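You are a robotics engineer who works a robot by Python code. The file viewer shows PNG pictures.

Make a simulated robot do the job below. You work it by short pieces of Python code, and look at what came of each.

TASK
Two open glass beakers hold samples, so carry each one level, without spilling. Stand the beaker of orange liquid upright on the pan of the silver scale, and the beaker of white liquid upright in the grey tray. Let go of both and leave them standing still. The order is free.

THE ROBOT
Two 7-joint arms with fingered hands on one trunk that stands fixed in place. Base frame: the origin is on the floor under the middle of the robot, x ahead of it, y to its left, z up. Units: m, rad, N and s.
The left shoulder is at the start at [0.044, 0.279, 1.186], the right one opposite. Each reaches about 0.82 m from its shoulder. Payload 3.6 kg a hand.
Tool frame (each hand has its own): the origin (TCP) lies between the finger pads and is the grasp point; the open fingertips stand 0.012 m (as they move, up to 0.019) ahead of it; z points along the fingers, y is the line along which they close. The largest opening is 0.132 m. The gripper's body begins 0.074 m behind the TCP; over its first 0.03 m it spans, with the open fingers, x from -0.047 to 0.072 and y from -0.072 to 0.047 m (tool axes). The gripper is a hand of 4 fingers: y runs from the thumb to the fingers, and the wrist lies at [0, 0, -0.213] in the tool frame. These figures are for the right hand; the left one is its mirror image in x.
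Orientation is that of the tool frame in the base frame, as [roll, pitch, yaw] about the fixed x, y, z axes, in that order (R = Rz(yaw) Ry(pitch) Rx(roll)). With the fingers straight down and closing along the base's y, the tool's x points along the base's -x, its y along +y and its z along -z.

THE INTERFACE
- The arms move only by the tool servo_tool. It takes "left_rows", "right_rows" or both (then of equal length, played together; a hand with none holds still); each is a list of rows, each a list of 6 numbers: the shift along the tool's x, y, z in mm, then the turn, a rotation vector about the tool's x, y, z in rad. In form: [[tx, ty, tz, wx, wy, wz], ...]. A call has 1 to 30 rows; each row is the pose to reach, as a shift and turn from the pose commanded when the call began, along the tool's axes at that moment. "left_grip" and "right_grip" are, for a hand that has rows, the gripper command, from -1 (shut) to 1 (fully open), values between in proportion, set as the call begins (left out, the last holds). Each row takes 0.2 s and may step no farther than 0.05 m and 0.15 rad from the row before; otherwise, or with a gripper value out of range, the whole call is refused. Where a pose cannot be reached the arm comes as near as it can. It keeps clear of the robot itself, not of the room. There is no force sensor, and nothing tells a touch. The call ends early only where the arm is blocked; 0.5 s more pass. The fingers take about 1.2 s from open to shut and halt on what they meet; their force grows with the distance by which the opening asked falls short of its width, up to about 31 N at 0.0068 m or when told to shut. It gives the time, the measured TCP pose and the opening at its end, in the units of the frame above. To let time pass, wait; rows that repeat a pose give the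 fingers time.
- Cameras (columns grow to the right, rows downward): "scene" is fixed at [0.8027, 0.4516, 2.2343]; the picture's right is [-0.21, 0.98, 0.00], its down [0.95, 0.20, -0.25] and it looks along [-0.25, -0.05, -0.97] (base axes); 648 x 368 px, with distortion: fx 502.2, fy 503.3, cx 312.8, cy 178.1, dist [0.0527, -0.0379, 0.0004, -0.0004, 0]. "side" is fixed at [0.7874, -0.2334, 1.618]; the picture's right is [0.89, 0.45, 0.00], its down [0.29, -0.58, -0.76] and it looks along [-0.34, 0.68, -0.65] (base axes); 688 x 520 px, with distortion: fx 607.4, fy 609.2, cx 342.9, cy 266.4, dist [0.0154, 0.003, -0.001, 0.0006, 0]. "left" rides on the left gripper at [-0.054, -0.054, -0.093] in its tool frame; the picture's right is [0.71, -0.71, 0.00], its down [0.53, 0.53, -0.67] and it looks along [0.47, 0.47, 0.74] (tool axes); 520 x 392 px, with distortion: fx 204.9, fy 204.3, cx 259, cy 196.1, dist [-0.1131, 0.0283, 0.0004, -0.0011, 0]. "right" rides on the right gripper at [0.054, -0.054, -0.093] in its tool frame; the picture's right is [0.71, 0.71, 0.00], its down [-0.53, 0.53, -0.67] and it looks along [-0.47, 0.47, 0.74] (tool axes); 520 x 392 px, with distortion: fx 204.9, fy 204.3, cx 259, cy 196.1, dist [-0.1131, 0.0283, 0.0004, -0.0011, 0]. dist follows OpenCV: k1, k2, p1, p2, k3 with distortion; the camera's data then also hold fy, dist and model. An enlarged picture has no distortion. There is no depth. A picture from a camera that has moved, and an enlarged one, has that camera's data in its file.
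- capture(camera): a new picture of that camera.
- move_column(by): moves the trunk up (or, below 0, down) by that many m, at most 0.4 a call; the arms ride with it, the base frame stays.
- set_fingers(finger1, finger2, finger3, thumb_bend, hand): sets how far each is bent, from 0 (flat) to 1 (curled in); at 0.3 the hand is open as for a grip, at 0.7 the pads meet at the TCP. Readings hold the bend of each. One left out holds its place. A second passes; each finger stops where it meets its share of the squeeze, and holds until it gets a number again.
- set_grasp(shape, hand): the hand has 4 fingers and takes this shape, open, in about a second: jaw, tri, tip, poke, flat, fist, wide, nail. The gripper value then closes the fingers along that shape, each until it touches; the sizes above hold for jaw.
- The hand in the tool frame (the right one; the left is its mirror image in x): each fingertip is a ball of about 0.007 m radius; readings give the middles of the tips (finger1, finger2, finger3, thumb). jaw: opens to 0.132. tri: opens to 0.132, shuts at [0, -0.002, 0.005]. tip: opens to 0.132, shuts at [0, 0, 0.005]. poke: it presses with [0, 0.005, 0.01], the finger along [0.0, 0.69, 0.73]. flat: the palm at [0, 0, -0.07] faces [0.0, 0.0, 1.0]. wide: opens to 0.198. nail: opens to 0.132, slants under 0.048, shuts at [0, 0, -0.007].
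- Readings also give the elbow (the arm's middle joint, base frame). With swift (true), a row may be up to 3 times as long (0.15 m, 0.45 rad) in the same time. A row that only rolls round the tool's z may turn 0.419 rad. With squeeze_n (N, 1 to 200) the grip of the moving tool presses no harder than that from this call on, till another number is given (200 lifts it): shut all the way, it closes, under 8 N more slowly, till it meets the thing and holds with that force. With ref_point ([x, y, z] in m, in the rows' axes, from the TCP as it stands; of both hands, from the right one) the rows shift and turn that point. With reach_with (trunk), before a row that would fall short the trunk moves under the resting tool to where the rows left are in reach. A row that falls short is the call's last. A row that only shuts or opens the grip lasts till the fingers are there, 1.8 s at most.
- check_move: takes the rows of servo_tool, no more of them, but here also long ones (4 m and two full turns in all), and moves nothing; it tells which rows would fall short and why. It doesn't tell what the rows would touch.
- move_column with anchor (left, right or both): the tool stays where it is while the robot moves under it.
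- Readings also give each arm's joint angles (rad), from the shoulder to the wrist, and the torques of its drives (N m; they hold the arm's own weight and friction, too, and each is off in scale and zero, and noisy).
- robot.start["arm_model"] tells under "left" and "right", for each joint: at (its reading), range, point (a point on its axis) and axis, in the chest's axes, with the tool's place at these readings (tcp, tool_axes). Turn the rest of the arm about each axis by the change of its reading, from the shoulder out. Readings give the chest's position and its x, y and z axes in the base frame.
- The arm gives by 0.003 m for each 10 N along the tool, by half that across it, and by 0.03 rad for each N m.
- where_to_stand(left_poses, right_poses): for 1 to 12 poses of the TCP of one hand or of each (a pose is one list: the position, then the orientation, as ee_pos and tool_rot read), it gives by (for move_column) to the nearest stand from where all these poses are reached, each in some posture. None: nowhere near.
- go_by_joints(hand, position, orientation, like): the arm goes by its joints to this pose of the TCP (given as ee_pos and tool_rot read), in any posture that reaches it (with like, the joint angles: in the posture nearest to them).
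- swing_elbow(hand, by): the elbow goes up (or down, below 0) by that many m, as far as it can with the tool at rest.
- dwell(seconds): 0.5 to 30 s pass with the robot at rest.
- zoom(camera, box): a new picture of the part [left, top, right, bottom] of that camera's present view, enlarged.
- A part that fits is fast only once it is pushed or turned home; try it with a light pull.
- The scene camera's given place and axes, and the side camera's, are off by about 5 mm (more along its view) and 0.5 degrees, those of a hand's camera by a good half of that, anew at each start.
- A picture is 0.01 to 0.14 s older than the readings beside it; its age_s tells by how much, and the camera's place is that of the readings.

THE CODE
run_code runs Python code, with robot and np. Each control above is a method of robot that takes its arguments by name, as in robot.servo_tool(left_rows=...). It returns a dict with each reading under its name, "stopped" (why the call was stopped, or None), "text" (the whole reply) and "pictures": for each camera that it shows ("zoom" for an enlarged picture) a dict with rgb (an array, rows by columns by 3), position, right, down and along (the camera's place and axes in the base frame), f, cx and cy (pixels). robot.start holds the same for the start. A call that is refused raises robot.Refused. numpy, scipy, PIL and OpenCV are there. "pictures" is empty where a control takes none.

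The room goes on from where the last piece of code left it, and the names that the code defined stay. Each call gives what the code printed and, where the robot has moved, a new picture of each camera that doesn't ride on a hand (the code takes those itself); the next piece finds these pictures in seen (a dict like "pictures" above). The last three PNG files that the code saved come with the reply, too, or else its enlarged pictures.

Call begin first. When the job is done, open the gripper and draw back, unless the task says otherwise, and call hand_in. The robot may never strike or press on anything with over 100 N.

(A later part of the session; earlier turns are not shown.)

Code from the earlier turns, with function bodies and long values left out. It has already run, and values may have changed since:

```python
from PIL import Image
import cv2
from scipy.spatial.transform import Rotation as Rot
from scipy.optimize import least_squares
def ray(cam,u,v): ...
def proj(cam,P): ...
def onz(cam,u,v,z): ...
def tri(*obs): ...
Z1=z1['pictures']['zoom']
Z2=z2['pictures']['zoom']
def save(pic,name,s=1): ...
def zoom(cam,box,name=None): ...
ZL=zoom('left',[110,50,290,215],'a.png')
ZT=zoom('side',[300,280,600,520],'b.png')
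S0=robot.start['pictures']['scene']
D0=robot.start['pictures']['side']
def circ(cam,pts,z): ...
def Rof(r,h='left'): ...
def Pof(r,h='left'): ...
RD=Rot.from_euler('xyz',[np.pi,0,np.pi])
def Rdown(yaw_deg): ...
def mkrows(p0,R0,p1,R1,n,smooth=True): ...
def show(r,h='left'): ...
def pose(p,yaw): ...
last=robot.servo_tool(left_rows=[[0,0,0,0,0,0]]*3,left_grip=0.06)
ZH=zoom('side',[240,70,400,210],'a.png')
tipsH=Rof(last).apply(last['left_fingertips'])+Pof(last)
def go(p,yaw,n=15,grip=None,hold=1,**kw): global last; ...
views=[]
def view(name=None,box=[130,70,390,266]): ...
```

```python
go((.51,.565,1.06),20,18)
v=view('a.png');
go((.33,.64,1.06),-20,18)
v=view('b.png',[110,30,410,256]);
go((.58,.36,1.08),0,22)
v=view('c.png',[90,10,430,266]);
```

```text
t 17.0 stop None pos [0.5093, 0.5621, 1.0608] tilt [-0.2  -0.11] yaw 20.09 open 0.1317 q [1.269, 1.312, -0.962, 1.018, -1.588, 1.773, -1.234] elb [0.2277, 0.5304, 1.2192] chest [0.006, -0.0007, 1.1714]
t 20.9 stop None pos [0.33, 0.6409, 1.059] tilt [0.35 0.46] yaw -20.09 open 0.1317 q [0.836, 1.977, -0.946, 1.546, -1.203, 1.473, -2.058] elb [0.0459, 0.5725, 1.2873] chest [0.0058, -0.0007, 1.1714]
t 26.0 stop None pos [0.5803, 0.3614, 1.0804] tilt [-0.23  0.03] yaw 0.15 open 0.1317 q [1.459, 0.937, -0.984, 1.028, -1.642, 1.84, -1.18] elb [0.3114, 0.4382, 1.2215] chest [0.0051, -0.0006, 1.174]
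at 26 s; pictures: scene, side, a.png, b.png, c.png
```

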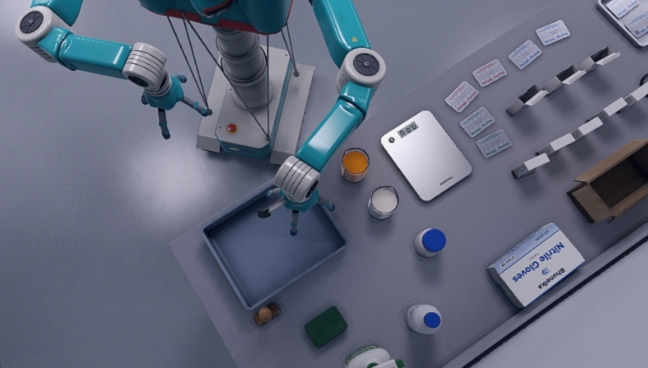

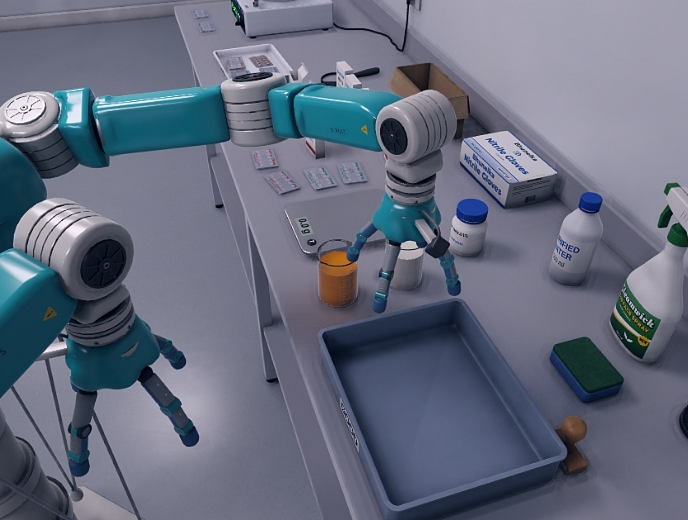

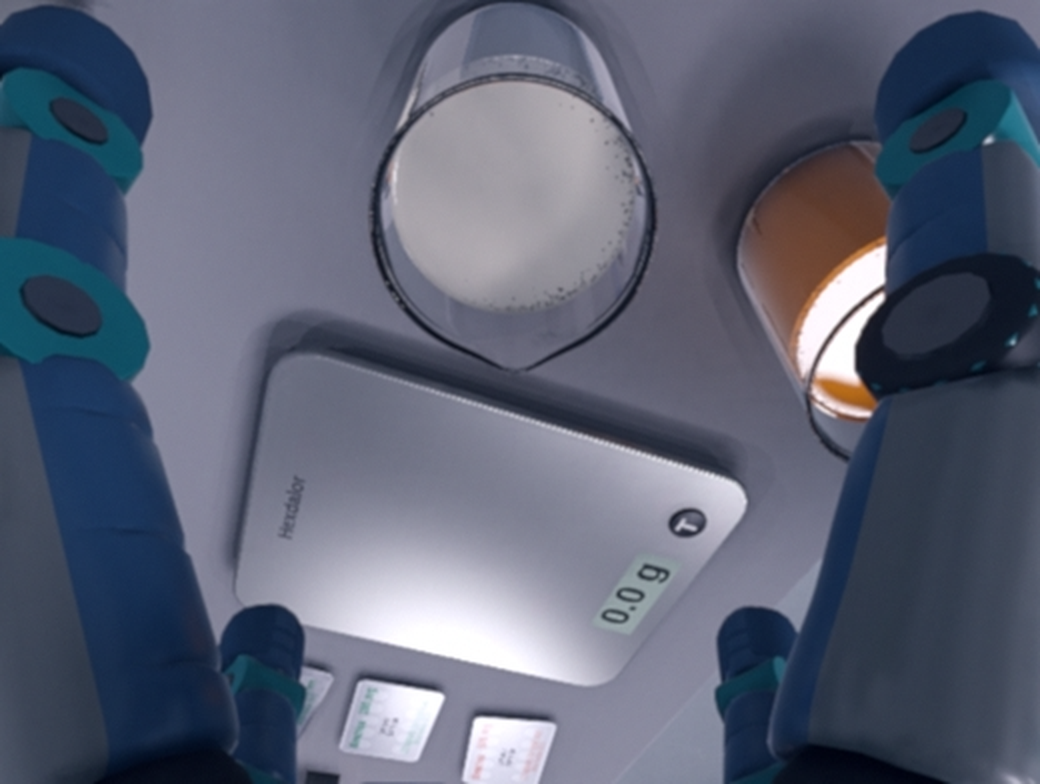

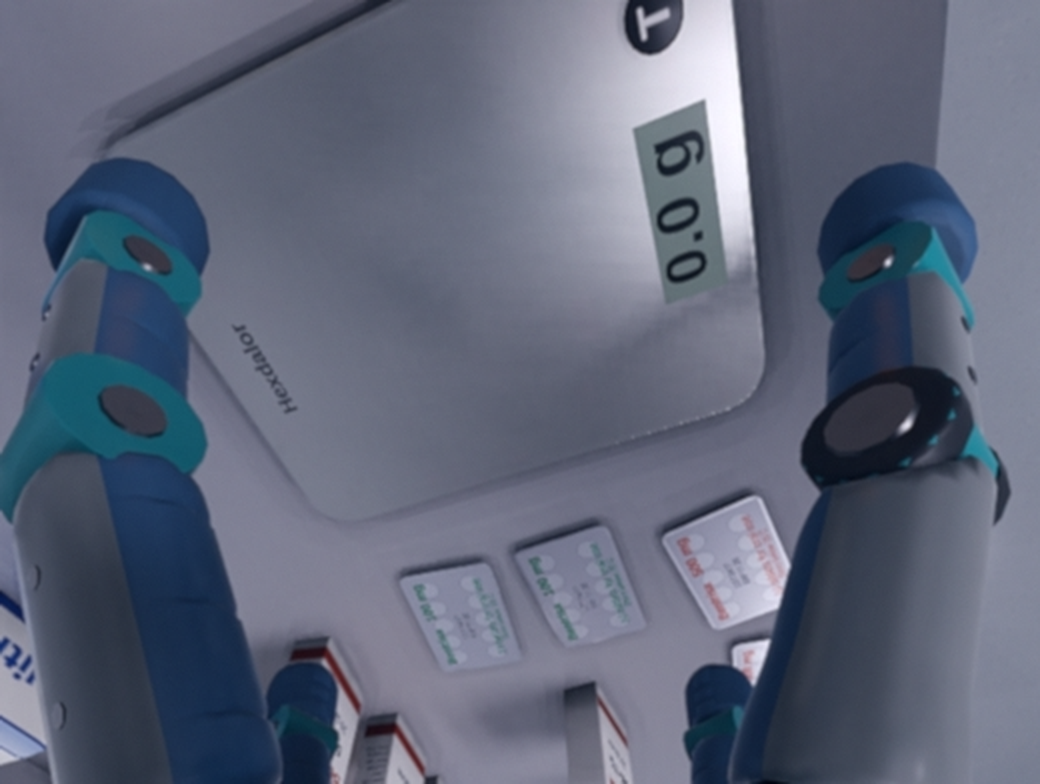

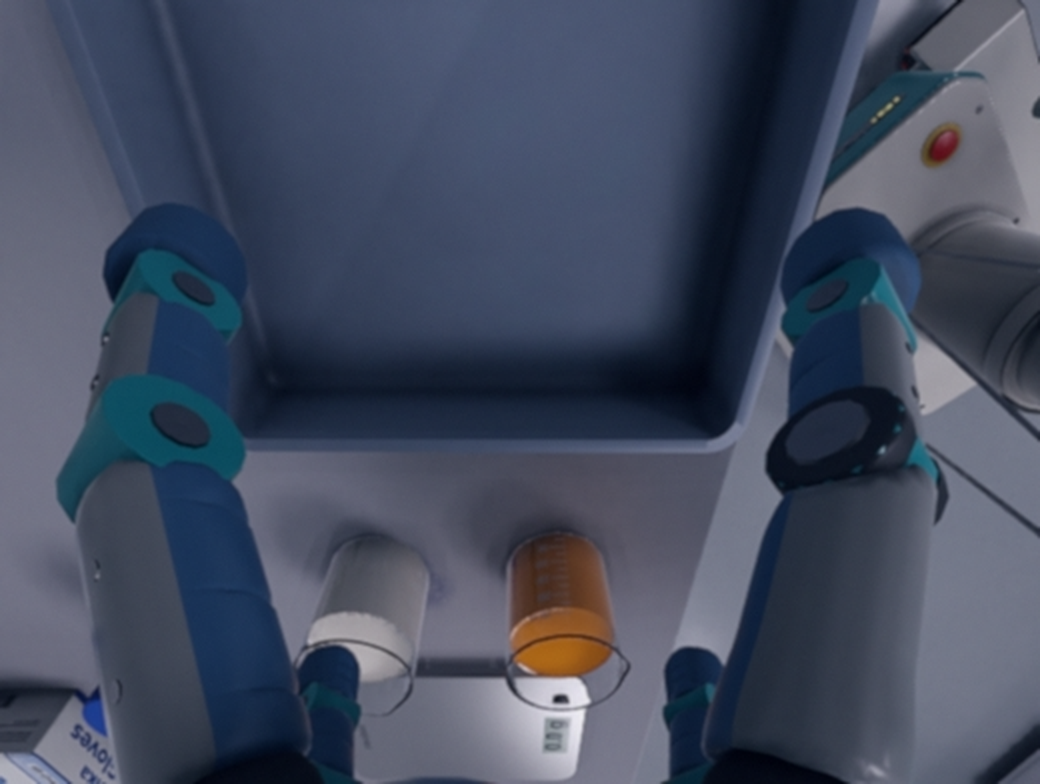

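```python
def adj(cam,x):
    B=np.stack([cam['right'],cam['down'],cam['along']],1)
    B2=B@Rot.from_rotvec(x[3:]).as_matrix()
    c=dict(cam);c['position']=cam['position']+B@x[:3];c['right'],c['down'],c['along']=B2.T
    return c
cams={'v%d'%i:(views[i],'left',2) for i in range(6)}
cams.update(ZL=(ZL,'left',1),Z1=(Z1,'scene',1),Z2=(Z2,'side',1),ZT=(ZT,'side',1),S0=(S0,'scene',2),ZH=(ZH,'side',1))
pts={'T':{'v0':(539,450),'v1':(326,401),'v2':(756,365),'v3':(687,523),'v4':(654,22),'ZL':(371,270),'Z1':(302,106),'Z2':(187,233)},
 'd1':{'v0':(511,494),'v1':(267,419),'v2':(765,421),'v3':(640,552),'v4':(633,128),'ZL':(360,292),'Z1':(329,102),'Z2':(158,212)},
 'd2':{'v0':(563,494),'v1':(313,452),'v2':(815,387),'v3':(681,563),'v4':(705,99),'ZL':(385,291),'Z1':(316,84),'Z2':(196,206)},
 'd3':{'v0':(558,583),'v1':(240,522),'v3':(630,636),'ZL':(385,338)},
 'd4':{'v0':(510,583),'v1':(194,494),'v3':(592,627),'v4':(667,304),'ZL':(360,338)},
 'hex':{'v2':(528,630),'v3':(292,507),'v4':(265,368),'Z1':(447,216),'Z2':(430,130)},
 'spO':{'v0':(682,152),'v1':(683,305),'v5':(630,665),'ZL':(399,130),'Z2':(214,296)},
 'spW':{'v2':(341,530),'v3':(515,372),'Z1':(306,232),'Z2':(443,183)},
 'bl':{'v0':(524,729),'v4':(732,562),'v3':(509,755)},
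 'bl2':{'v0':(393,721),'v4':(580,585),'v3':(392,720),'Z1':(529,59)},
}
# fix the order of the display corners in the fixed cameras by nearest projection later
for k in ('d1','d2'): 
    pts[k].pop('Z1');pts[k].pop('Z2')
rims={'O':{'v0':[(376,180),(520,328),(520,25),(410,278),(620,290),(410,78),(620,65)],
 'v1':[(418,215),(555,353),(560,68),(699,210),(455,312),(450,120),(670,115)],
 'v2':[(346,190),(632,195),(490,338),(490,45),(390,300),(590,297),(380,95)],
 'v5':[(507,670),(565,635),(565,709)],
 'ZL':[(283,140),(340,84),(343,203),(300,183),(382,186),(297,102)],
 'Z2':[(206,267),(341,265),(273,224),(275,309),(320,234),(228,235),(322,298)]},
 'W':{'v3':[(374,220),(654,220),(513,76),(410,120),(620,125),(405,305),(622,305)],
 'v2':[(200,403),(300,442),(240,571),(160,408)],
 'v5':[(355,640),(412,680)],
 'Z2':[(428,217),(558,220),(490,177),(495,257),(540,190),(450,247),(540,247)]}}
def px(c,uv):
    s=cams[c][2];return (np.array(uv,float)+.5)/s-.5
names=list(pts)
x0=[0]*18
for k in names: x0+=list(tri(*[(cams[c][0],*px(c,uv)) for c,uv in pts[k].items()])[0])
x0+=[.425,.472,.51,.565,.965,.036]
gi={'left':0,'side':6,'scene':12}
def res(x,verbose=False):
    C={c:adj(v[0],x[gi[v[1]]:gi[v[1]]+6]) for c,v in cams.items()}
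    r=[]
    for g,sp,sr in (('left',.003,.005),('side',.005,.009),('scene',.005,.009)):
        o=x[gi[g]:gi[g]+6];r+=list(o[:3]/np.array([sp,sp,1.6*sp]))+list(o[3:]/sr)
    for i,k in enumerate(names):
        P=x[18+3*i:21+3*i]
        for c,uv in pts[k].items():
            e=proj(C[c],P)[0]-px(c,uv);r+=list(e/1.0)
            if verbose: print(k,c,e.round(1),end='; ')
    q=x[-6:]
    for j,k in enumerate('OW'):
        for c,l in rims[k].items():
            for uv in l:
                P=onz(C[c],*px(c,uv),q[4]);r.append((np.linalg.norm(P[:2]-q[2*j:2*j+2])-q[5])/.0007)
    # fingertips in side zoom
    for t,uv in zip(tipsH,[(427,381),(381,304),None,(269,407)]):
        if uv: r+=list((proj(C['ZH'],t)[0]-uv)/6)
    return np.array(r)
sol=least_squares(res,np.array(x0,float),loss='soft_l1',x_scale=.01)
X=sol.x;res(X,True);print()
print('left',X[:6],'side',X[6:12],'scene',X[12:18])
for i,k in enumerate(names): print(k,X[18+3*i:21+3*i])
print('rims',X[-6:],'rms',np.sqrt(np.mean(sol.fun**2)))
def A(cam,g): return adj(cam,X[gi[g]:gi[g]+6])
```

```text
T v0 [-0.4  0.4]; T v1 [ 0.9 -0.1]; T v2 [0.7 0.4]; T v3 [-1.9  0.2]; T v4 [-0.1 -0.8]; T ZL [-0.1  0.1]; T Z1 [ 0.8 -0.3]; T Z2 [-0.   0.5]; d1 v0 [-0.2  0.2]; d1 v1 [1.5 0.1]; d1 v2 [ 0.1 -0.1]; d1 v3 [-1.1  0.3]; d1 v4 [-0.  -0.1]; d1 ZL [-0.2 -0.2]; d2 v0 [-0.1  0.1]; d2 v1 [ 1.8 -0.7]; d2 v2 [ 0.6 -0.3]; d2 v3 [-0.4  0.4]; d2 v4 [-0.1 -0.1]; d2 ZL [-1.2  0.8]; d3 v0 [-0.4  0.6]; d3 v1 [1.7 0.1]; d3 v3 [-0.7 -0.1]; d3 ZL [-0.  -0.2]; d4 v0 [-0.4  0.8]; d4 v1 [1.2 0.6]; d4 v3 [-2.2 -0.2]; d4 v4 [-1.  -0.4]; d4 ZL [2.5 0.1]; hex v2 [ 0.7 -0.7]; hex v3 [-1.1 -0. ]; hex v4 [ 0.2 -1. ]; hex Z1 [ 0.  -0.4]; hex Z2 [ 0.3 -0.5]; spO v0 [-0.3 -0.4]; spO v1 [ 0.2 -2.5]; spO v5 [-0.1 -1.5]; spO ZL [0.1 0.7]; spO Z2 [-2.4 -2. ];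 spW v2 [1.1 0.1]; spW v3 [ 0.4 -0.4]; spW Z1 [-0.1  0.2]; spW Z2 [ 0.5 -0.4]; bl v0 [0.3 1.7]; bl v4 [-0.  -0.3]; bl v3 [-0.3 -0.7]; bl2 v0 [0.9 0.1]; bl2 v4 [0.4 0.9]; bl2 v3 [-1.7 -0.3]; bl2 Z1 [-0.6  0.5]; 
left [-0.0001  0.0027 -0.0027  0.0006  0.0034 -0.0059] side [-0.0036 -0.0052  0.0013 -0.0037  0.0074 -0.0011] scene [-0.0002  0.0009  0.0155 -0.0065 -0.0108  0.0033]
T [0.3242 0.5587 0.8968]
d1 [0.3154 0.5842 0.8978]
d2 [0.2986 0.5676 0.8972]
d3 [0.2573 0.6087 0.899 ]
d4 [0.2739 0.6262 0.8987]
hex [0.4104 0.7213 0.8968]
spO [0.4077 0.4375 0.9733]
spW [0.4766 0.5765 0.9746]
bl [0.1593 0.7261 0.8893]
bl2 [0.221  0.7838 0.8833]
rims [0.4266 0.4708 0.5121 0.5612 0.9747 0.0345] rms 0.8420267667638928
at 26 s; pictures: none, as the robot has not moved
```

```python
O=X[-6:-4].copy();W=X[-4:-2].copy();ZR=X[-2]
aZ2=A(Z2,'side');aZ1=A(Z1,'scene');aZT=A(ZT,'side');aS0=A(S0,'scene');aV=[A(v,'left') for v in views]
for z in (.872,.876,.88,.884):
    print(z,[round(np.linalg.norm(onz(c,*uv,z)[:2]-C),4) for c,uv,C in [(aZ2,(274,442),O),(aZ2,(480,388),W),(aV[5],(558/2,531/2),O),(aV[5],(380/2,533/2),W),(aV[3],(518/2,2/2),W),(aV[2],(290/2,270/2),W)]])
sc=np.array([onz(aZ1,u,v,.897) for u,v in [(271,104),(398,24),(519,186),(392,273)]]);print(sc,sc.mean(0))
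tc=[]
for (a,b) in [((594/2,340/2),(60,112)),((692/2,486/2),(368,38)),((502/2,619/2),(597,378)),((403/2,462/2),(220,500))]:
    t=tri((aS0,*a),(aZT,*b));print('tray',t);tc.append(t[0])
tc=np.array(tc);print(tc.mean(0))
print('tray corner',tri((aV[5],738/2,442/2),(aZT,62,114)))
print('floor corner',tri((aV[5],274/2,383/2),(aZT,354,98)))
print('bottle cap', tri((aS0,868/2,480/2),(A(D0,'side'),472,207)))
for k,c in (('spO',O),('spW',W)):
    d=X[18+3*names.index(k):][:2]-c;print(k,np.degrees(np.arctan2(d[1],d[0])),np.linalg.norm(d))
```

```text
0.872 [np.float64(0.0256), np.float64(0.0246), np.float64(0.0271), np.float64(0.0281), np.float64(0.0331), np.float64(0.0289)]
0.876 [np.float64(0.0296), np.float64(0.0289), np.float64(0.0301), np.float64(0.0313), np.float64(0.0337), np.float64(0.0308)]
0.88 [np.float64(0.0337), np.float64(0.0333), np.float64(0.0332), np.float64(0.0345), np.float64(0.0343), np.float64(0.0328)]
0.884 [np.float64(0.0378), np.float64(0.0376), np.float64(0.0363), np.float64(0.0377), np.float64(0.0348), np.float64(0.0347)]
[[0.329  0.5262 0.897 ]
 [0.2149 0.6416 0.897 ]
 [0.3648 0.7885 0.897 ]
 [0.4804 0.6758 0.897 ]] [0.3473 0.658  0.897 ]
tray (array([0.4694, 0.3241, 0.94  ]), [0.0029576180279482366, 0.0029576180279481663])
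tray (array([0.637 , 0.4875, 0.9478]), [0.0014952504531049484, 0.0014952504531046053])
tray (array([0.8455, 0.288 , 0.9288]), [0.0035771102809062654, 0.0035771102809062896])
tray (array([0.6782, 0.1169, 0.9283]), [0.0001116018711846222, 0.00011160187118433145])
[0.6575 0.3041 0.9362]
tray corner (array([0.4682, 0.323 , 0.9405]), [0.0005197446936441498, 0.0005197446936443939])
floor corner (array([0.6363, 0.4901, 0.8802]), [0.0007654667093950177, 0.0007654667093951144])
bottle cap (array([0.5872, 0.6967, 0.9766]), [0.0002960949344493031, 0.00029609493444947494])
spO -119.64492571532527 0.038287037816823195
spW 156.7003597372917 0.038562087881490424
at 26 s; pictures: none, as the robot has not moved
```

```python
go((*O,1.05),10,18,grip=0.7)
go((*O,1.005),10,10)
def overlay(cam,g,circles,name,s=2,pts3=()):
    c=A(cam,g)
    im=cv2.resize(cam['rgb'],None,fx=s,fy=s,interpolation=cv2.INTER_CUBIC)
    for (cx,cy,cz,r) in circles:
        a=np.linspace(0,2*np.pi,40,endpoint=False)
        for p in proj(c,np.stack([cx+r*np.cos(a),cy+r*np.sin(a),0*a+cz],1)):
            cv2.circle(im,(int(round((p[0]+.5)*s-.5)),int(round((p[1]+.5)*s-.5))),2 if s>1 else 1,(0,255,0),-1)
    for P in pts3:
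        p=proj(c,P)[0];cv2.circle(im,(int(round((p[0]+.5)*s-.5)),int(round((p[1]+.5)*s-.5))),3,(255,0,0),-1)
    Image.fromarray(im).save(name)
def tips(): return Rof(last).apply(last['left_fingertips'])+Pof(last)
v=view();overlay(v,'left',[(*O,ZR,.0345),(*W,ZR,.0345)],'a.png',2,tips())
z=zoom('side',[270,170,450,330]);overlay(z,'side',[(*O,ZR,.0345),(*W,ZR,.0345)],'b.png',1,tips())
```

```text
t 30.6 stop None pos [0.4265, 0.4704, 1.0485] tilt [ 0.03 -0.2 ] yaw 9.72 open 0.1101 q [1.114, 1.571, -0.923, 1.723, -1.398, 1.653, -0.962] elb [0.1534, 0.5701, 1.2349] chest [0.0054, 0.0001, 1.1738]
t 33.0 stop None pos [0.4257, 0.4711, 1.0063] tilt [ 0.32 -0.15] yaw 10.23 open 0.1101 q [1.028, 1.56, -0.949, 1.751, -1.447, 1.543, -0.946] elb [0.1501, 0.5685, 1.2261] chest [0.0054, 0.0001, 1.1738]
at 35 s; pictures: scene, side, a.png, b.png
```

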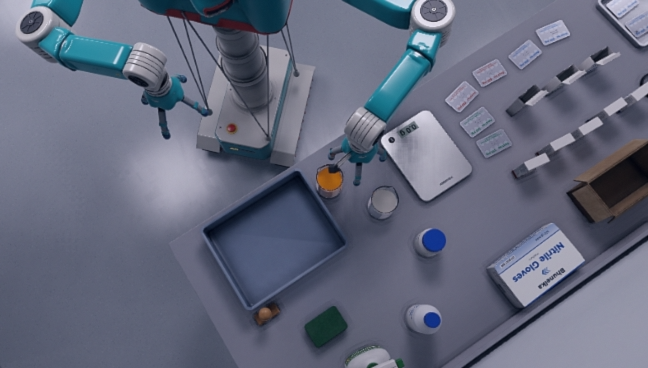

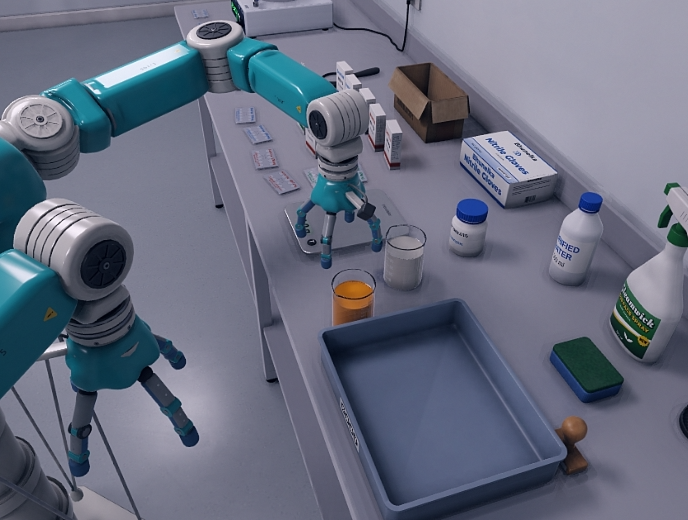

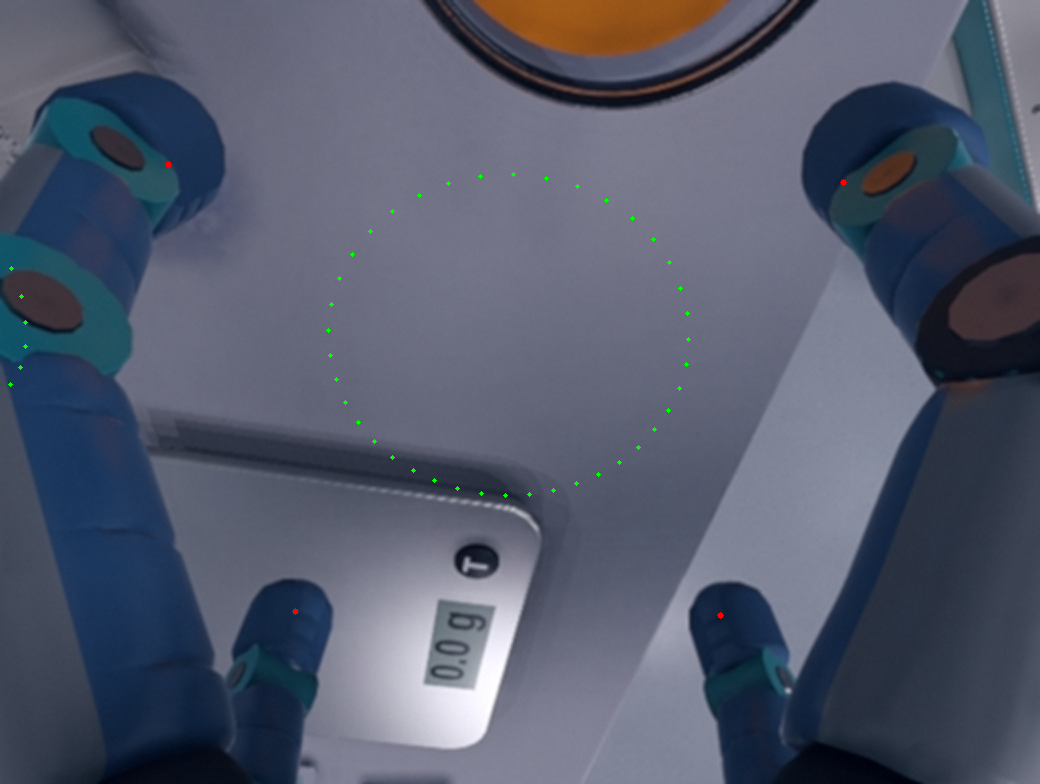

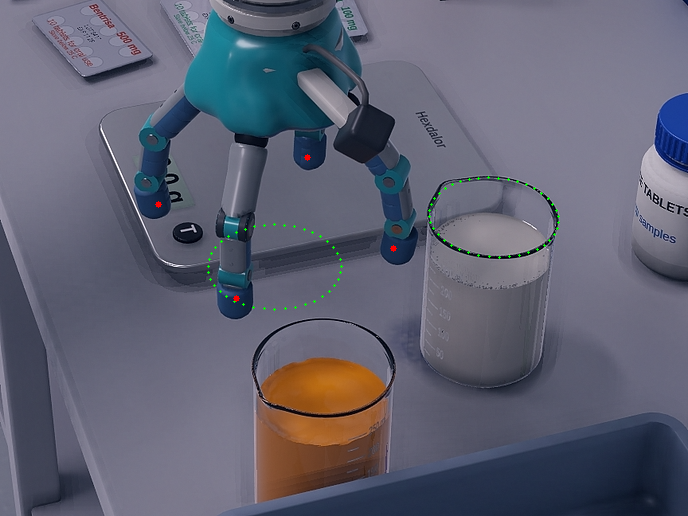

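```python
print('first estimate',circ(A(z,'side'),[(253,370),(395,366),(322,320),(325,415),(375,335),(275,333),(372,401)],ZR)[0])
go((*O,1.06),10,10)
last=robot.dwell(seconds=2)
za=zoom('side',[270,200,450,360],'a.png')
zb=zoom('scene',[280,120,420,230],'b.png')
print({a:b for a,b in za.items() if a in('f','cx','cy')})
```

```text
first estimate [0.4831 0.413  0.0344]
t 37.0 stop None pos [0.4279, 0.4719, 1.0605] tilt [-0.32  0.15] yaw 9.95 open 0.1101 q [1.129, 1.56, -0.906, 1.707, -1.403, 1.691, -0.956] elb [0.1576, 0.5677, 1.2365] chest [0.0053, 0.0001, 1.1738]
{'f': 1965.1, 'cx': 288.7, 'cy': 213.9}
at 39 s; pictures: scene, side, a.png, b.png
```

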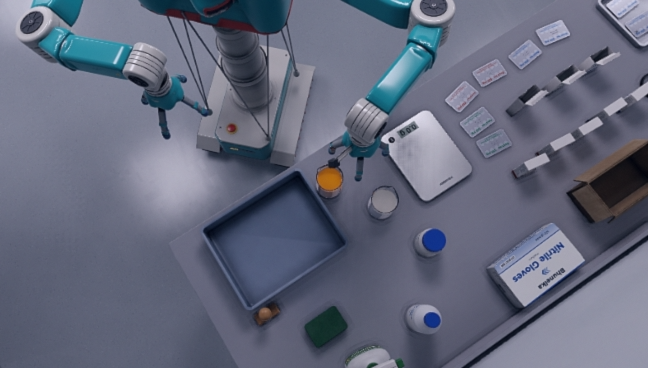

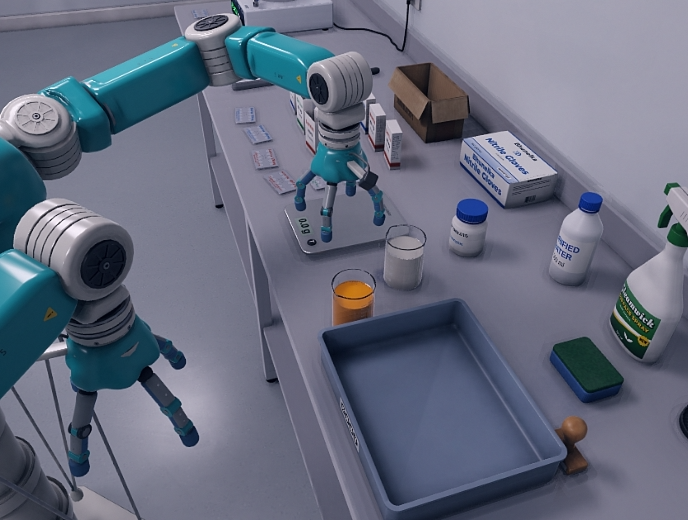

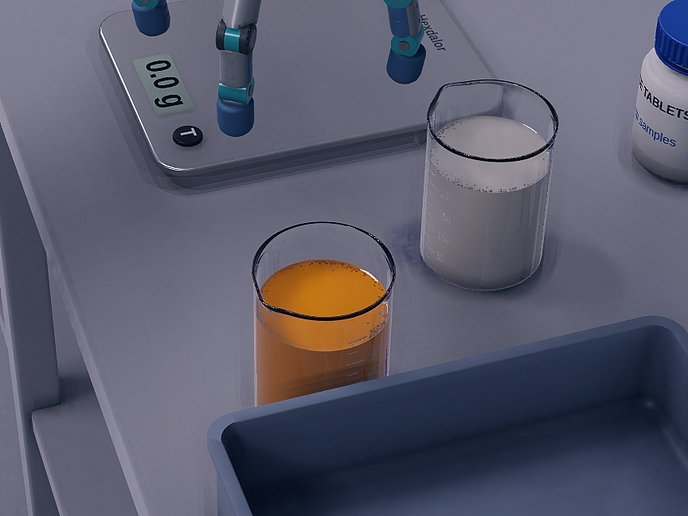

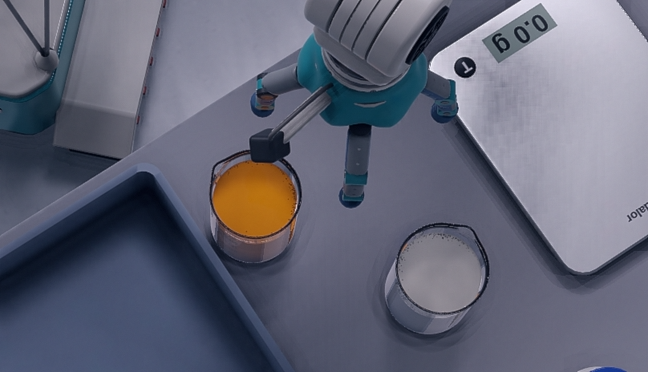

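```python
c1=circ(A(za,'side'),[(253,273),(395,269),(322,223),(325,318),(375,238),(275,236),(372,304)],ZR)[0]
c2=circ(A(zb,'scene'),[(211,195),(300,192),(255,238),(226,227),(287,225),(235,155)],ZR)[0]
print(c1,c2)
O=c1[:2].copy()
go((*O,1.06),0,12,grip=0.45)
go((*O,1.01),0,10)
v=view(box=[110,30,410,256]);overlay(v,'left',[(*O,ZR,.0345),(*W,ZR,.0345)],'a.png',2,tips())
z=zoom('side',[270,200,450,360]);overlay(z,'side',[(*O,ZR,.0345),(*W,ZR,.0345)],'b.png',1,tips())
```

```text
[0.483  0.4131 0.0344] [0.4833 0.4144 0.0338]
t 43.2 stop None pos [0.4823, 0.4122, 1.0599] tilt [-0.    0.15] yaw 0.32 open 0.0936 q [1.244, 1.316, -0.934, 1.573, -1.491, 1.759, -1.023] elb [0.2199, 0.5323, 1.2166] chest [0.0054, 0.0001, 1.1738]
t 45.6 stop None pos [0.4835, 0.413, 1.0097] tilt [-0.06  0.09] yaw -0.03 open 0.0936 q [1.173, 1.311, -0.986, 1.597, -1.527, 1.646, -1.031] elb [0.2202, 0.5371, 1.2024] chest [0.0054, 0.0001, 1.1736]
at 46 s; pictures: scene, side, a.png, b.png
```

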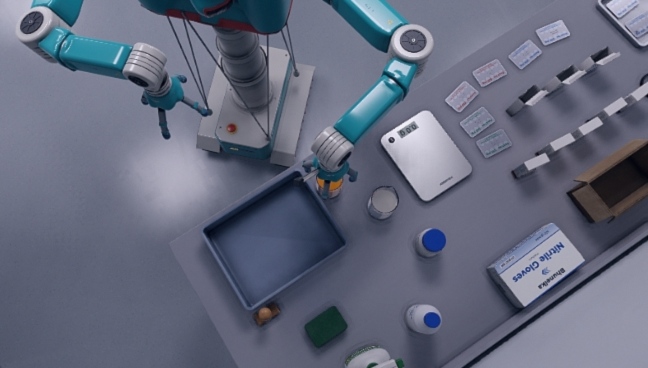

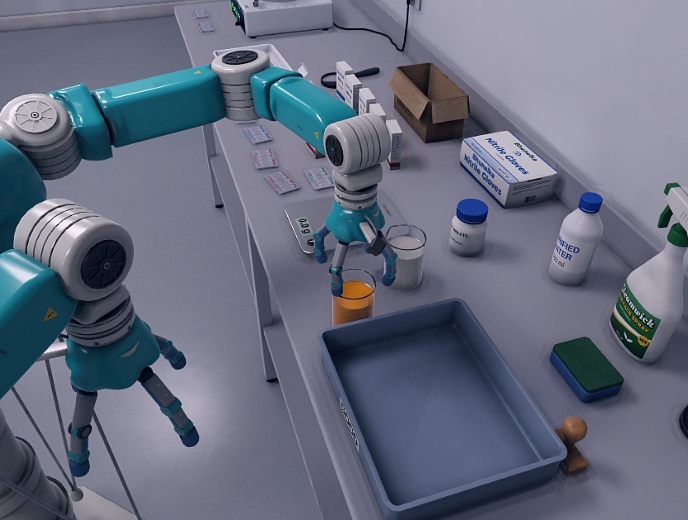

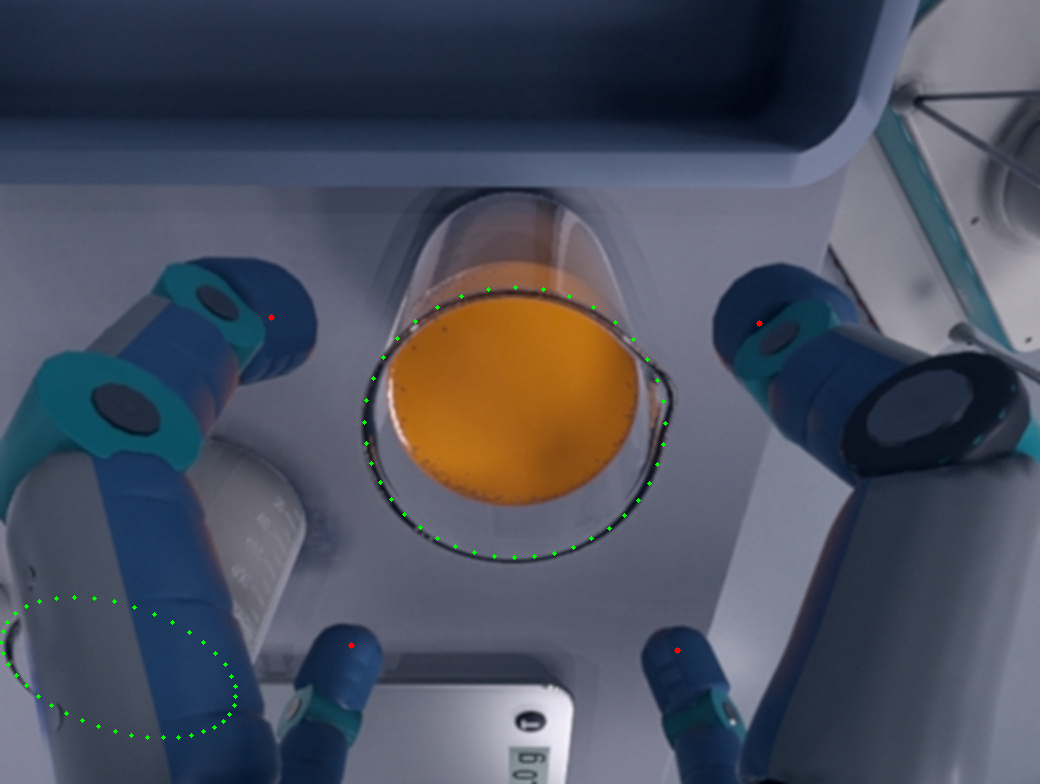

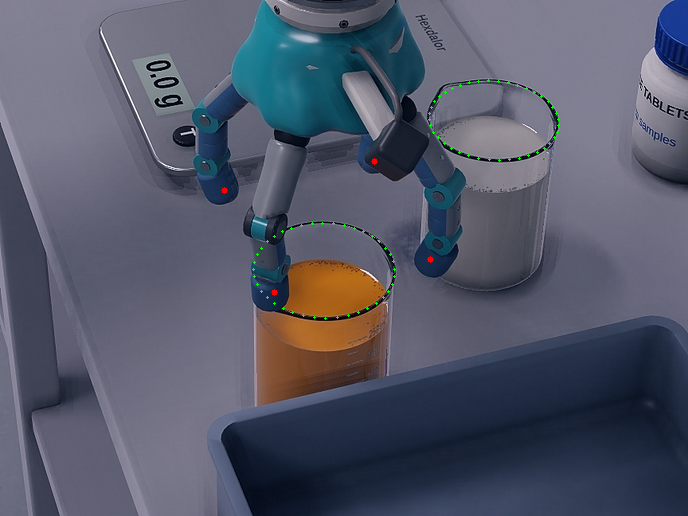

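```python
av=A(v,'left')
e=[onz(av,u/2,w/2,.94) for u,w in [(100,185),(750,187)]];d=(e[1]-e[0])[:2];d/=np.linalg.norm(d);n=np.array([d[1],-d[0]])
print(e,n,'beaker to tray edge',(O-e[0][:2])@n,'tips',[(t[:2]-e[0][:2])@n for t in tips()])
go((*O,0.955),0,12)
v=view(box=[110,60,410,286]);overlay(v,'left',[(*O,ZR,.0345)],'a.png',2,tips())
z=zoom('side',[270,200,450,360]);overlay(z,'side',[(*O,ZR,.0345),(*W,ZR,.0345)],'b.png',1,tips())
```

```text
[array([0.5812, 0.4473, 0.94  ]), array([0.4776, 0.3435, 0.94  ])] [-0.708   0.7062] beaker to tray edge 0.045322316116434676 tips [np.float64(0.00666807493317204), np.float64(0.08268082951004004), np.float64(0.0833155055532683), np.float64(0.0069470147259608735)]
t 48.3 stop None pos [0.4837, 0.4128, 0.9548] tilt [-0.06  0.09] yaw -0.03 open 0.0936 q [1.082, 1.281, -1.018, 1.599, -1.587, 1.541, -1.031] elb [0.2244, 0.5379, 1.1781] chest [0.0054, -0.0, 1.1736]
at 48 s; pictures: scene, side, a.png, b.png
```

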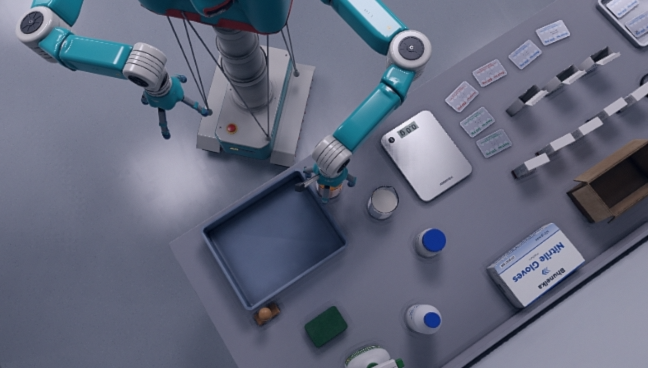

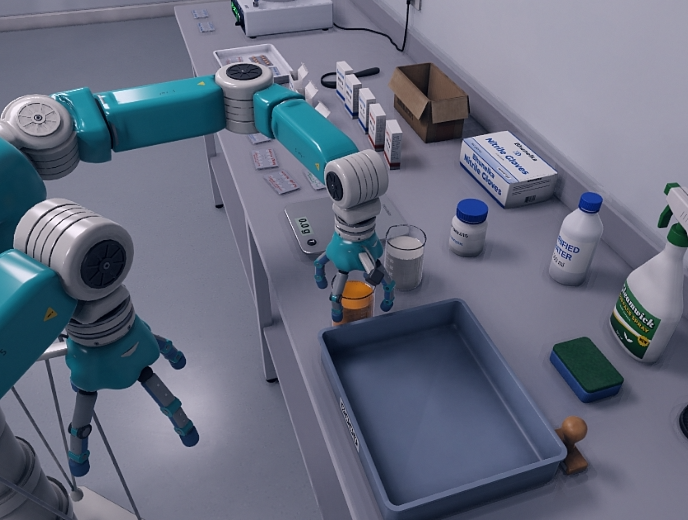

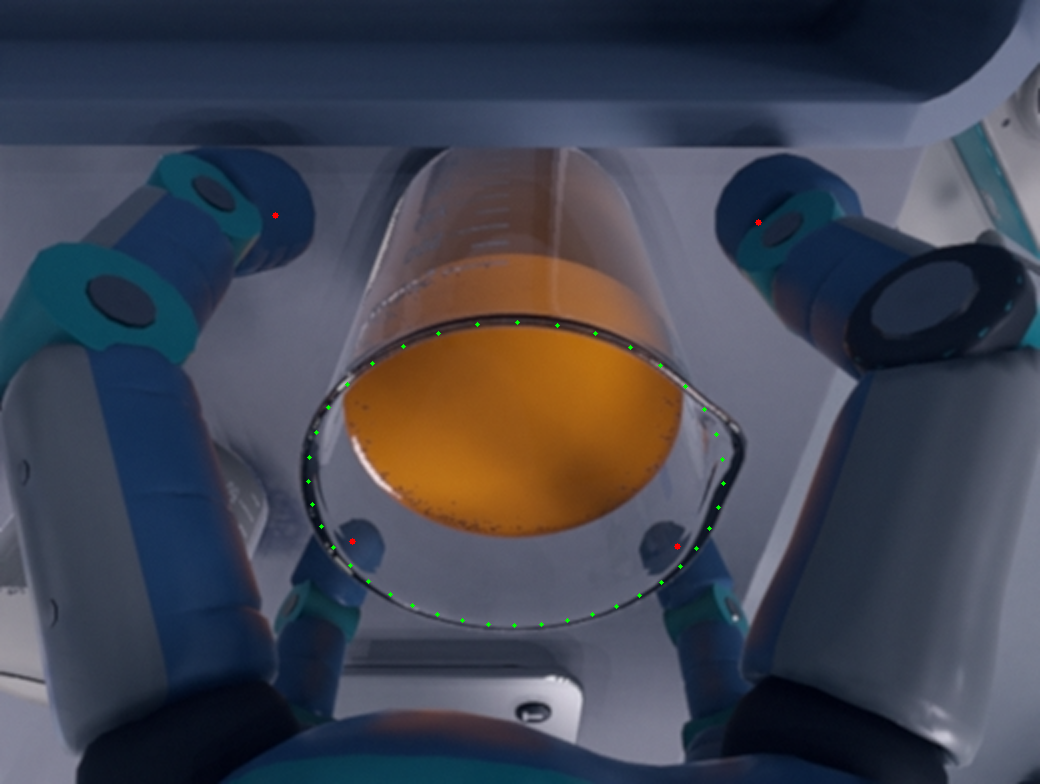

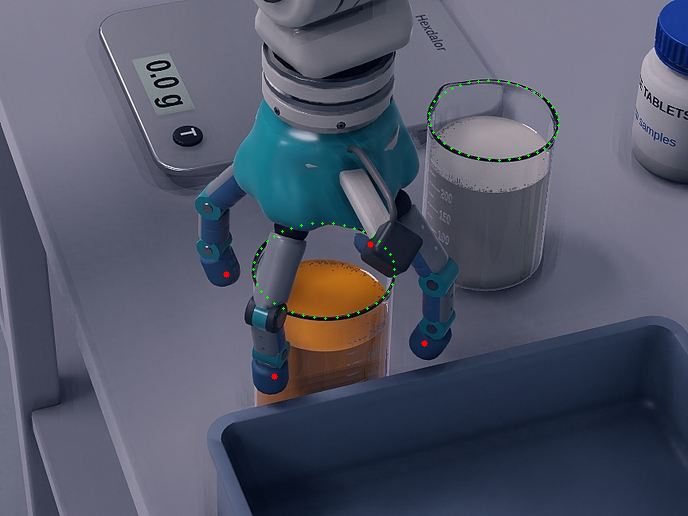

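```python
Z6=[[0,0,0,0,0,0]]
last=robot.servo_tool(left_rows=Z6*3,left_grip=0.22);show(last)
last=robot.servo_tool(left_rows=Z6*8,left_grip=-1,squeeze_n=6);show(last);print(last['left_fingertips'],last['left_bend'])
last=robot.servo_tool(left_rows=Z6*4,left_grip=-1,squeeze_n=18);show(last);print(last['left_fingertips'],last['left_bend'],last['left_joint torques'])
print(last['text'])
v=view(box=[110,60,410,286]);overlay(v,'left',[(*O,ZR,.0345)],'a.png',2,tips());vg=v
z=zoom('side',[270,200,450,360]);overlay(z,'side',[(*O,ZR,.0345),(*W,ZR,.0345)],'b.png',1,tips())
```

```text
t 50.3 stop None pos [0.4838, 0.4127, 0.9547] tilt [-0.06  0.09] yaw -0.03 open 0.0803 q [1.082, 1.279, -1.018, 1.599, -1.588, 1.541, -1.03] elb [0.2244, 0.5379, 1.1781] chest [0.0055, 0.0001, 1.1736]
t 52.9 stop None pos [0.4838, 0.4126, 0.9546] tilt [-0.06  0.09] yaw -0.03 open 0.0648 q [1.082, 1.279, -1.018, 1.6, -1.588, 1.541, -1.03] elb [0.2244, 0.5379, 1.1781] chest [0.0055, 0.0001, 1.1736]
[[-0.0396, 0.0001, 0.0044], [-0.0002, 0.0392, 0.0046], [0.0387, 0.0002, 0.0061], [-0.0009, -0.039, 0.0053]] [0.51, 0.5, 0.5, 0.5]
t 53.8 stop None pos [0.4836, 0.413, 0.9541] tilt [-0.06  0.09] yaw -0.03 open 0.0634 q [1.082, 1.279, -1.018, 1.599, -1.588, 1.541, -1.031] elb [0.2244, 0.5379, 1.1781] chest [0.0055, 0.0001, 1.1736]
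[[-0.0375, 0.0001, 0.0045], [-0.0002, 0.0392, 0.0046], [0.0373, -0.0004, 0.0048], [-0.0008, -0.0378, 0.0049]] [0.51, 0.51, 0.51, 0.5] [15.11, 8.29, 7.51, 0.06, 0.01, -0.04, 0.0]
time: 53.8
left_ee_pos: [0.4836, 0.413, 0.9541]
left_tool_rot: [3.14, -0.001, 3.141]
left_opening: 0.0634
left_shape: jaw
left_bend: [0.51, 0.51, 0.51, 0.5]
left_fingertips: [[-0.0375, 0.0001, 0.0045], [-0.0002, 0.0392, 0.0046], [0.0373, -0.0004, 0.0048], [-0.0008, -0.0378, 0.0049]]
left_joint angles: [1.082, 1.279, -1.018, 1.599, -1.588, 1.541, -1.031]
left_joint torques: [15.11, 8.29, 7.51, 0.06, 0.01, -0.04, 0.0]
left_elbow: [0.2244, 0.5379, 1.1781]
right_ee_pos: [0.4186, 0.0155, 1.0925]
right_tool_rot: [-3.142, -0.002, -3.141]
right_opening: 0.1319
right_shape: jaw
right_bend: [0.3, 0.3, 0.3, 0.3]
right_fingertips: [[0.072, -0.0002, 0.0052], [0.0003, 0.0724, 0.0045], [-0.0722, 0.0001, 0.0049], [-0.0003, -0.0731, 0.0045]]
right_joint angles: [1.642, 0.342, -0.979, 1.457, 1.6, -1.869, -0.119]
right_joint torques: [20.6, 0.8, 7.36, 0.34, 0.1, 0.01, 0.09]
right_elbow: [0.3561, -0.2539, 1.2206]
left joints allow a turn about the tool's z of: [1.92, -4.014]
trunk travel left (down, up): [-0.45, 0.226]
chest position: [0.0055, 0.0001, 1.1736]
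chest axes: [[0.9998, 0.0, -0.0217], [0.0, 1.0, -0.0001], [0.0217, 0.0001, 0.9998]]
at 54 s; pictures: scene, side, a.png, b.png
```

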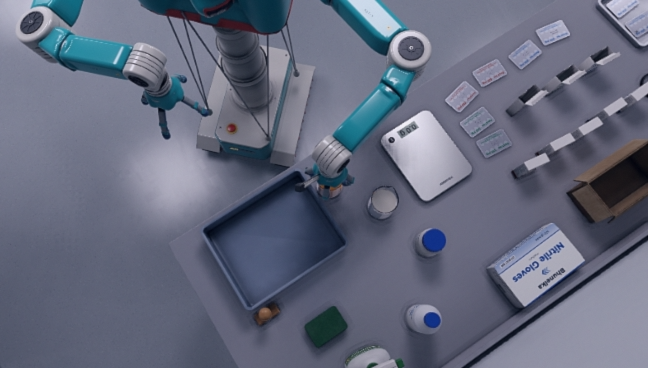

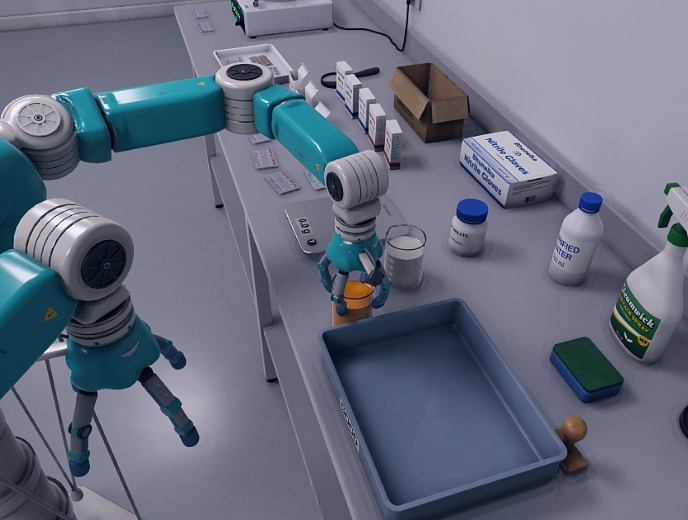

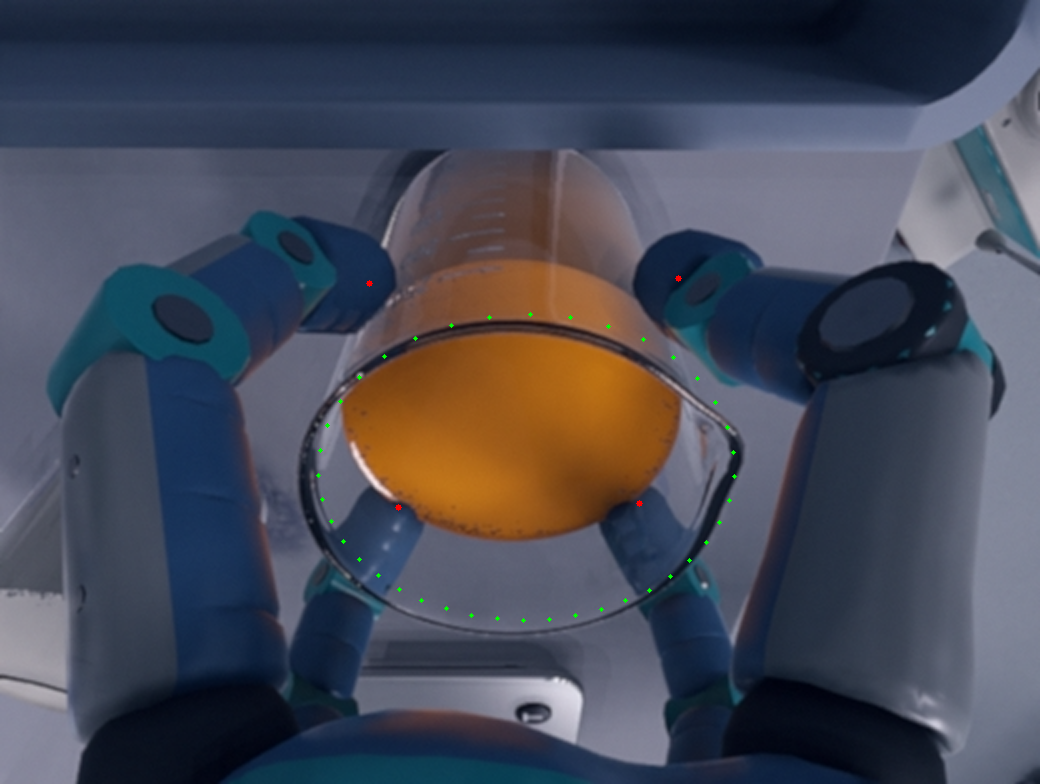

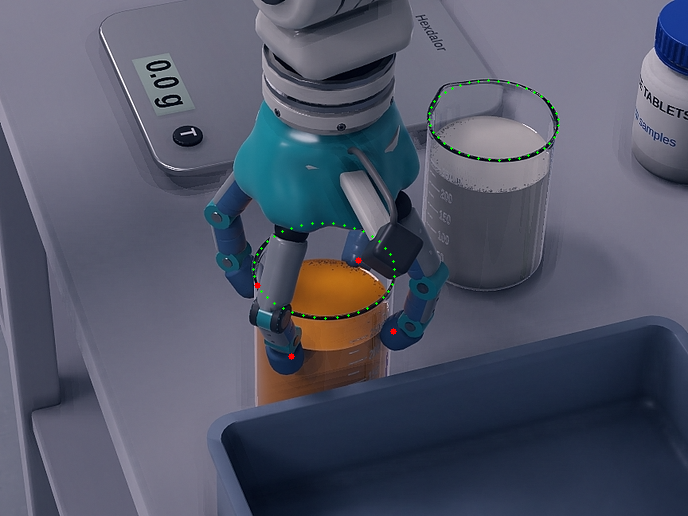

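```python
zg=last['left_ee_pos'][2]
go((O[0]-.003,O[1]+.003,0.975),0,10)
print(last['left_fingertips'],last['left_joint torques'])
v=view('a.png',box=[110,60,410,286])
p=Pof(last)
z=zoom('side',[270,200,450,360]);overlay(z,'side',[(p[0],p[1],ZR+p[2]-zg,.0345),(p[0],p[1],.88+p[2]-zg,.0335)],'b.png',1,tips())
```

```text
t 56.5 stop None pos [0.4814, 0.4166, 0.9763] tilt [-0.06 -0.38] yaw -0.21 open 0.0637 q [1.103, 1.309, -0.997, 1.611, -1.553, 1.574, -1.037] elb [0.2176, 0.5407, 1.187] chest [0.0058, 0.0002, 1.1736]
[[-0.0375, 0.0001, 0.0045], [-0.0002, 0.0392, 0.0046], [0.0373, -0.0004, 0.0048], [-0.0008, -0.0378, 0.0049]] [16.34, 8.62, 8.55, -0.4, -0.03, -0.02, -0.02]
at 56 s; pictures: scene, side, a.png, b.png
```

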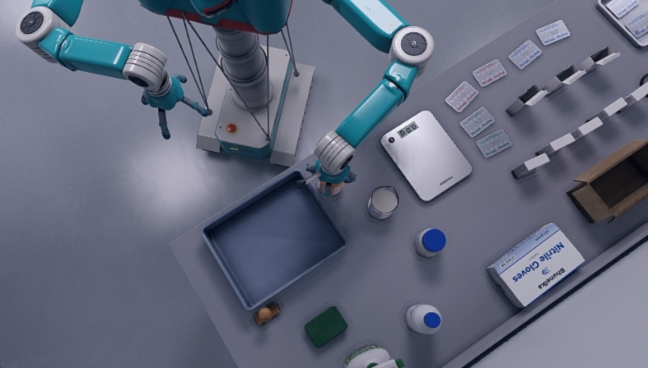

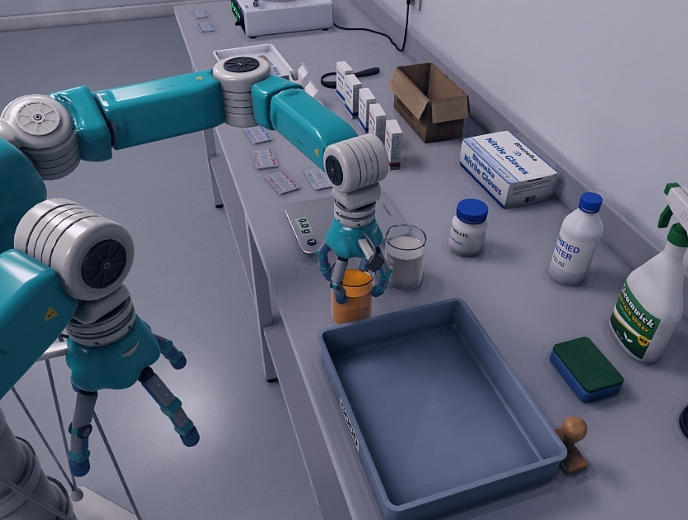

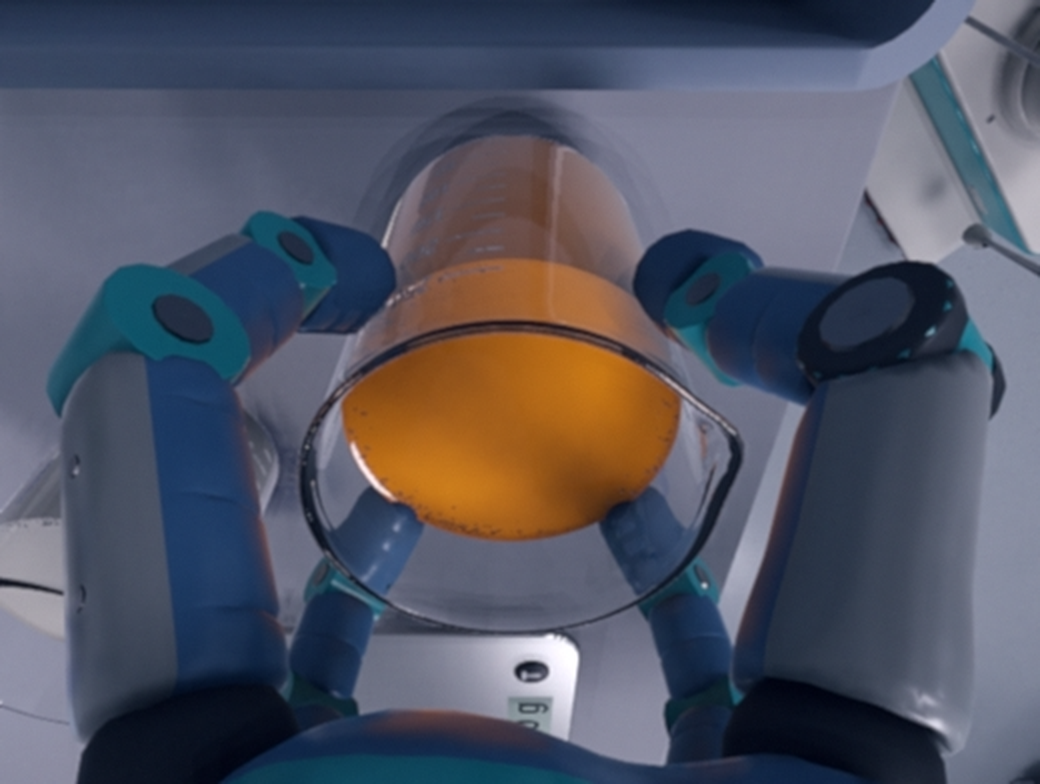

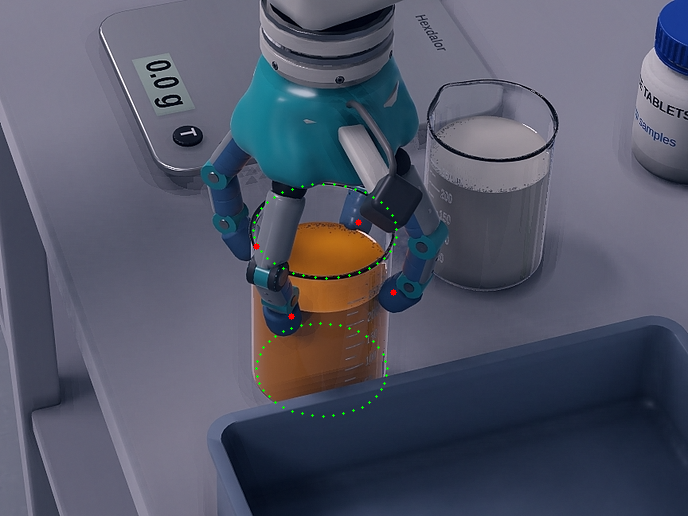

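```python
S=np.array([.351,.662])
go((.395,.495,1.01),0,24)
go((*S,1.005),0,28)
v=view('a.png',box=[110,60,410,286])
p=Pof(last)
z=zoom('side',[260,130,440,290]);overlay(z,'side',[(p[0],p[1],ZR+p[2]-zg,.0345),(p[0],p[1],.88+p[2]-zg,.0335),(p[0],p[1],.897,.0335)],'b.png',1,tips())
```

```text
t 62.0 stop None pos [0.393, 0.4941, 1.0093] tilt [0.29 0.15] yaw -0.26 open 0.0637 q [0.948, 1.693, -0.923, 1.827, -1.398, 1.489, -1.176] elb [0.1181, 0.5776, 1.2402] chest [0.0056, 0.0003, 1.1736]
t 68.3 stop None pos [0.3504, 0.6629, 1.0058] tilt [-0.34 -0.09] yaw 0.32 open 0.0637 q [0.777, 1.84, -0.972, 1.412, -1.257, 1.405, -1.756] elb [0.0761, 0.5826, 1.2598] chest [0.0055, 0.0004, 1.1736]
at 68 s; pictures: scene, side, a.png, b.png
```

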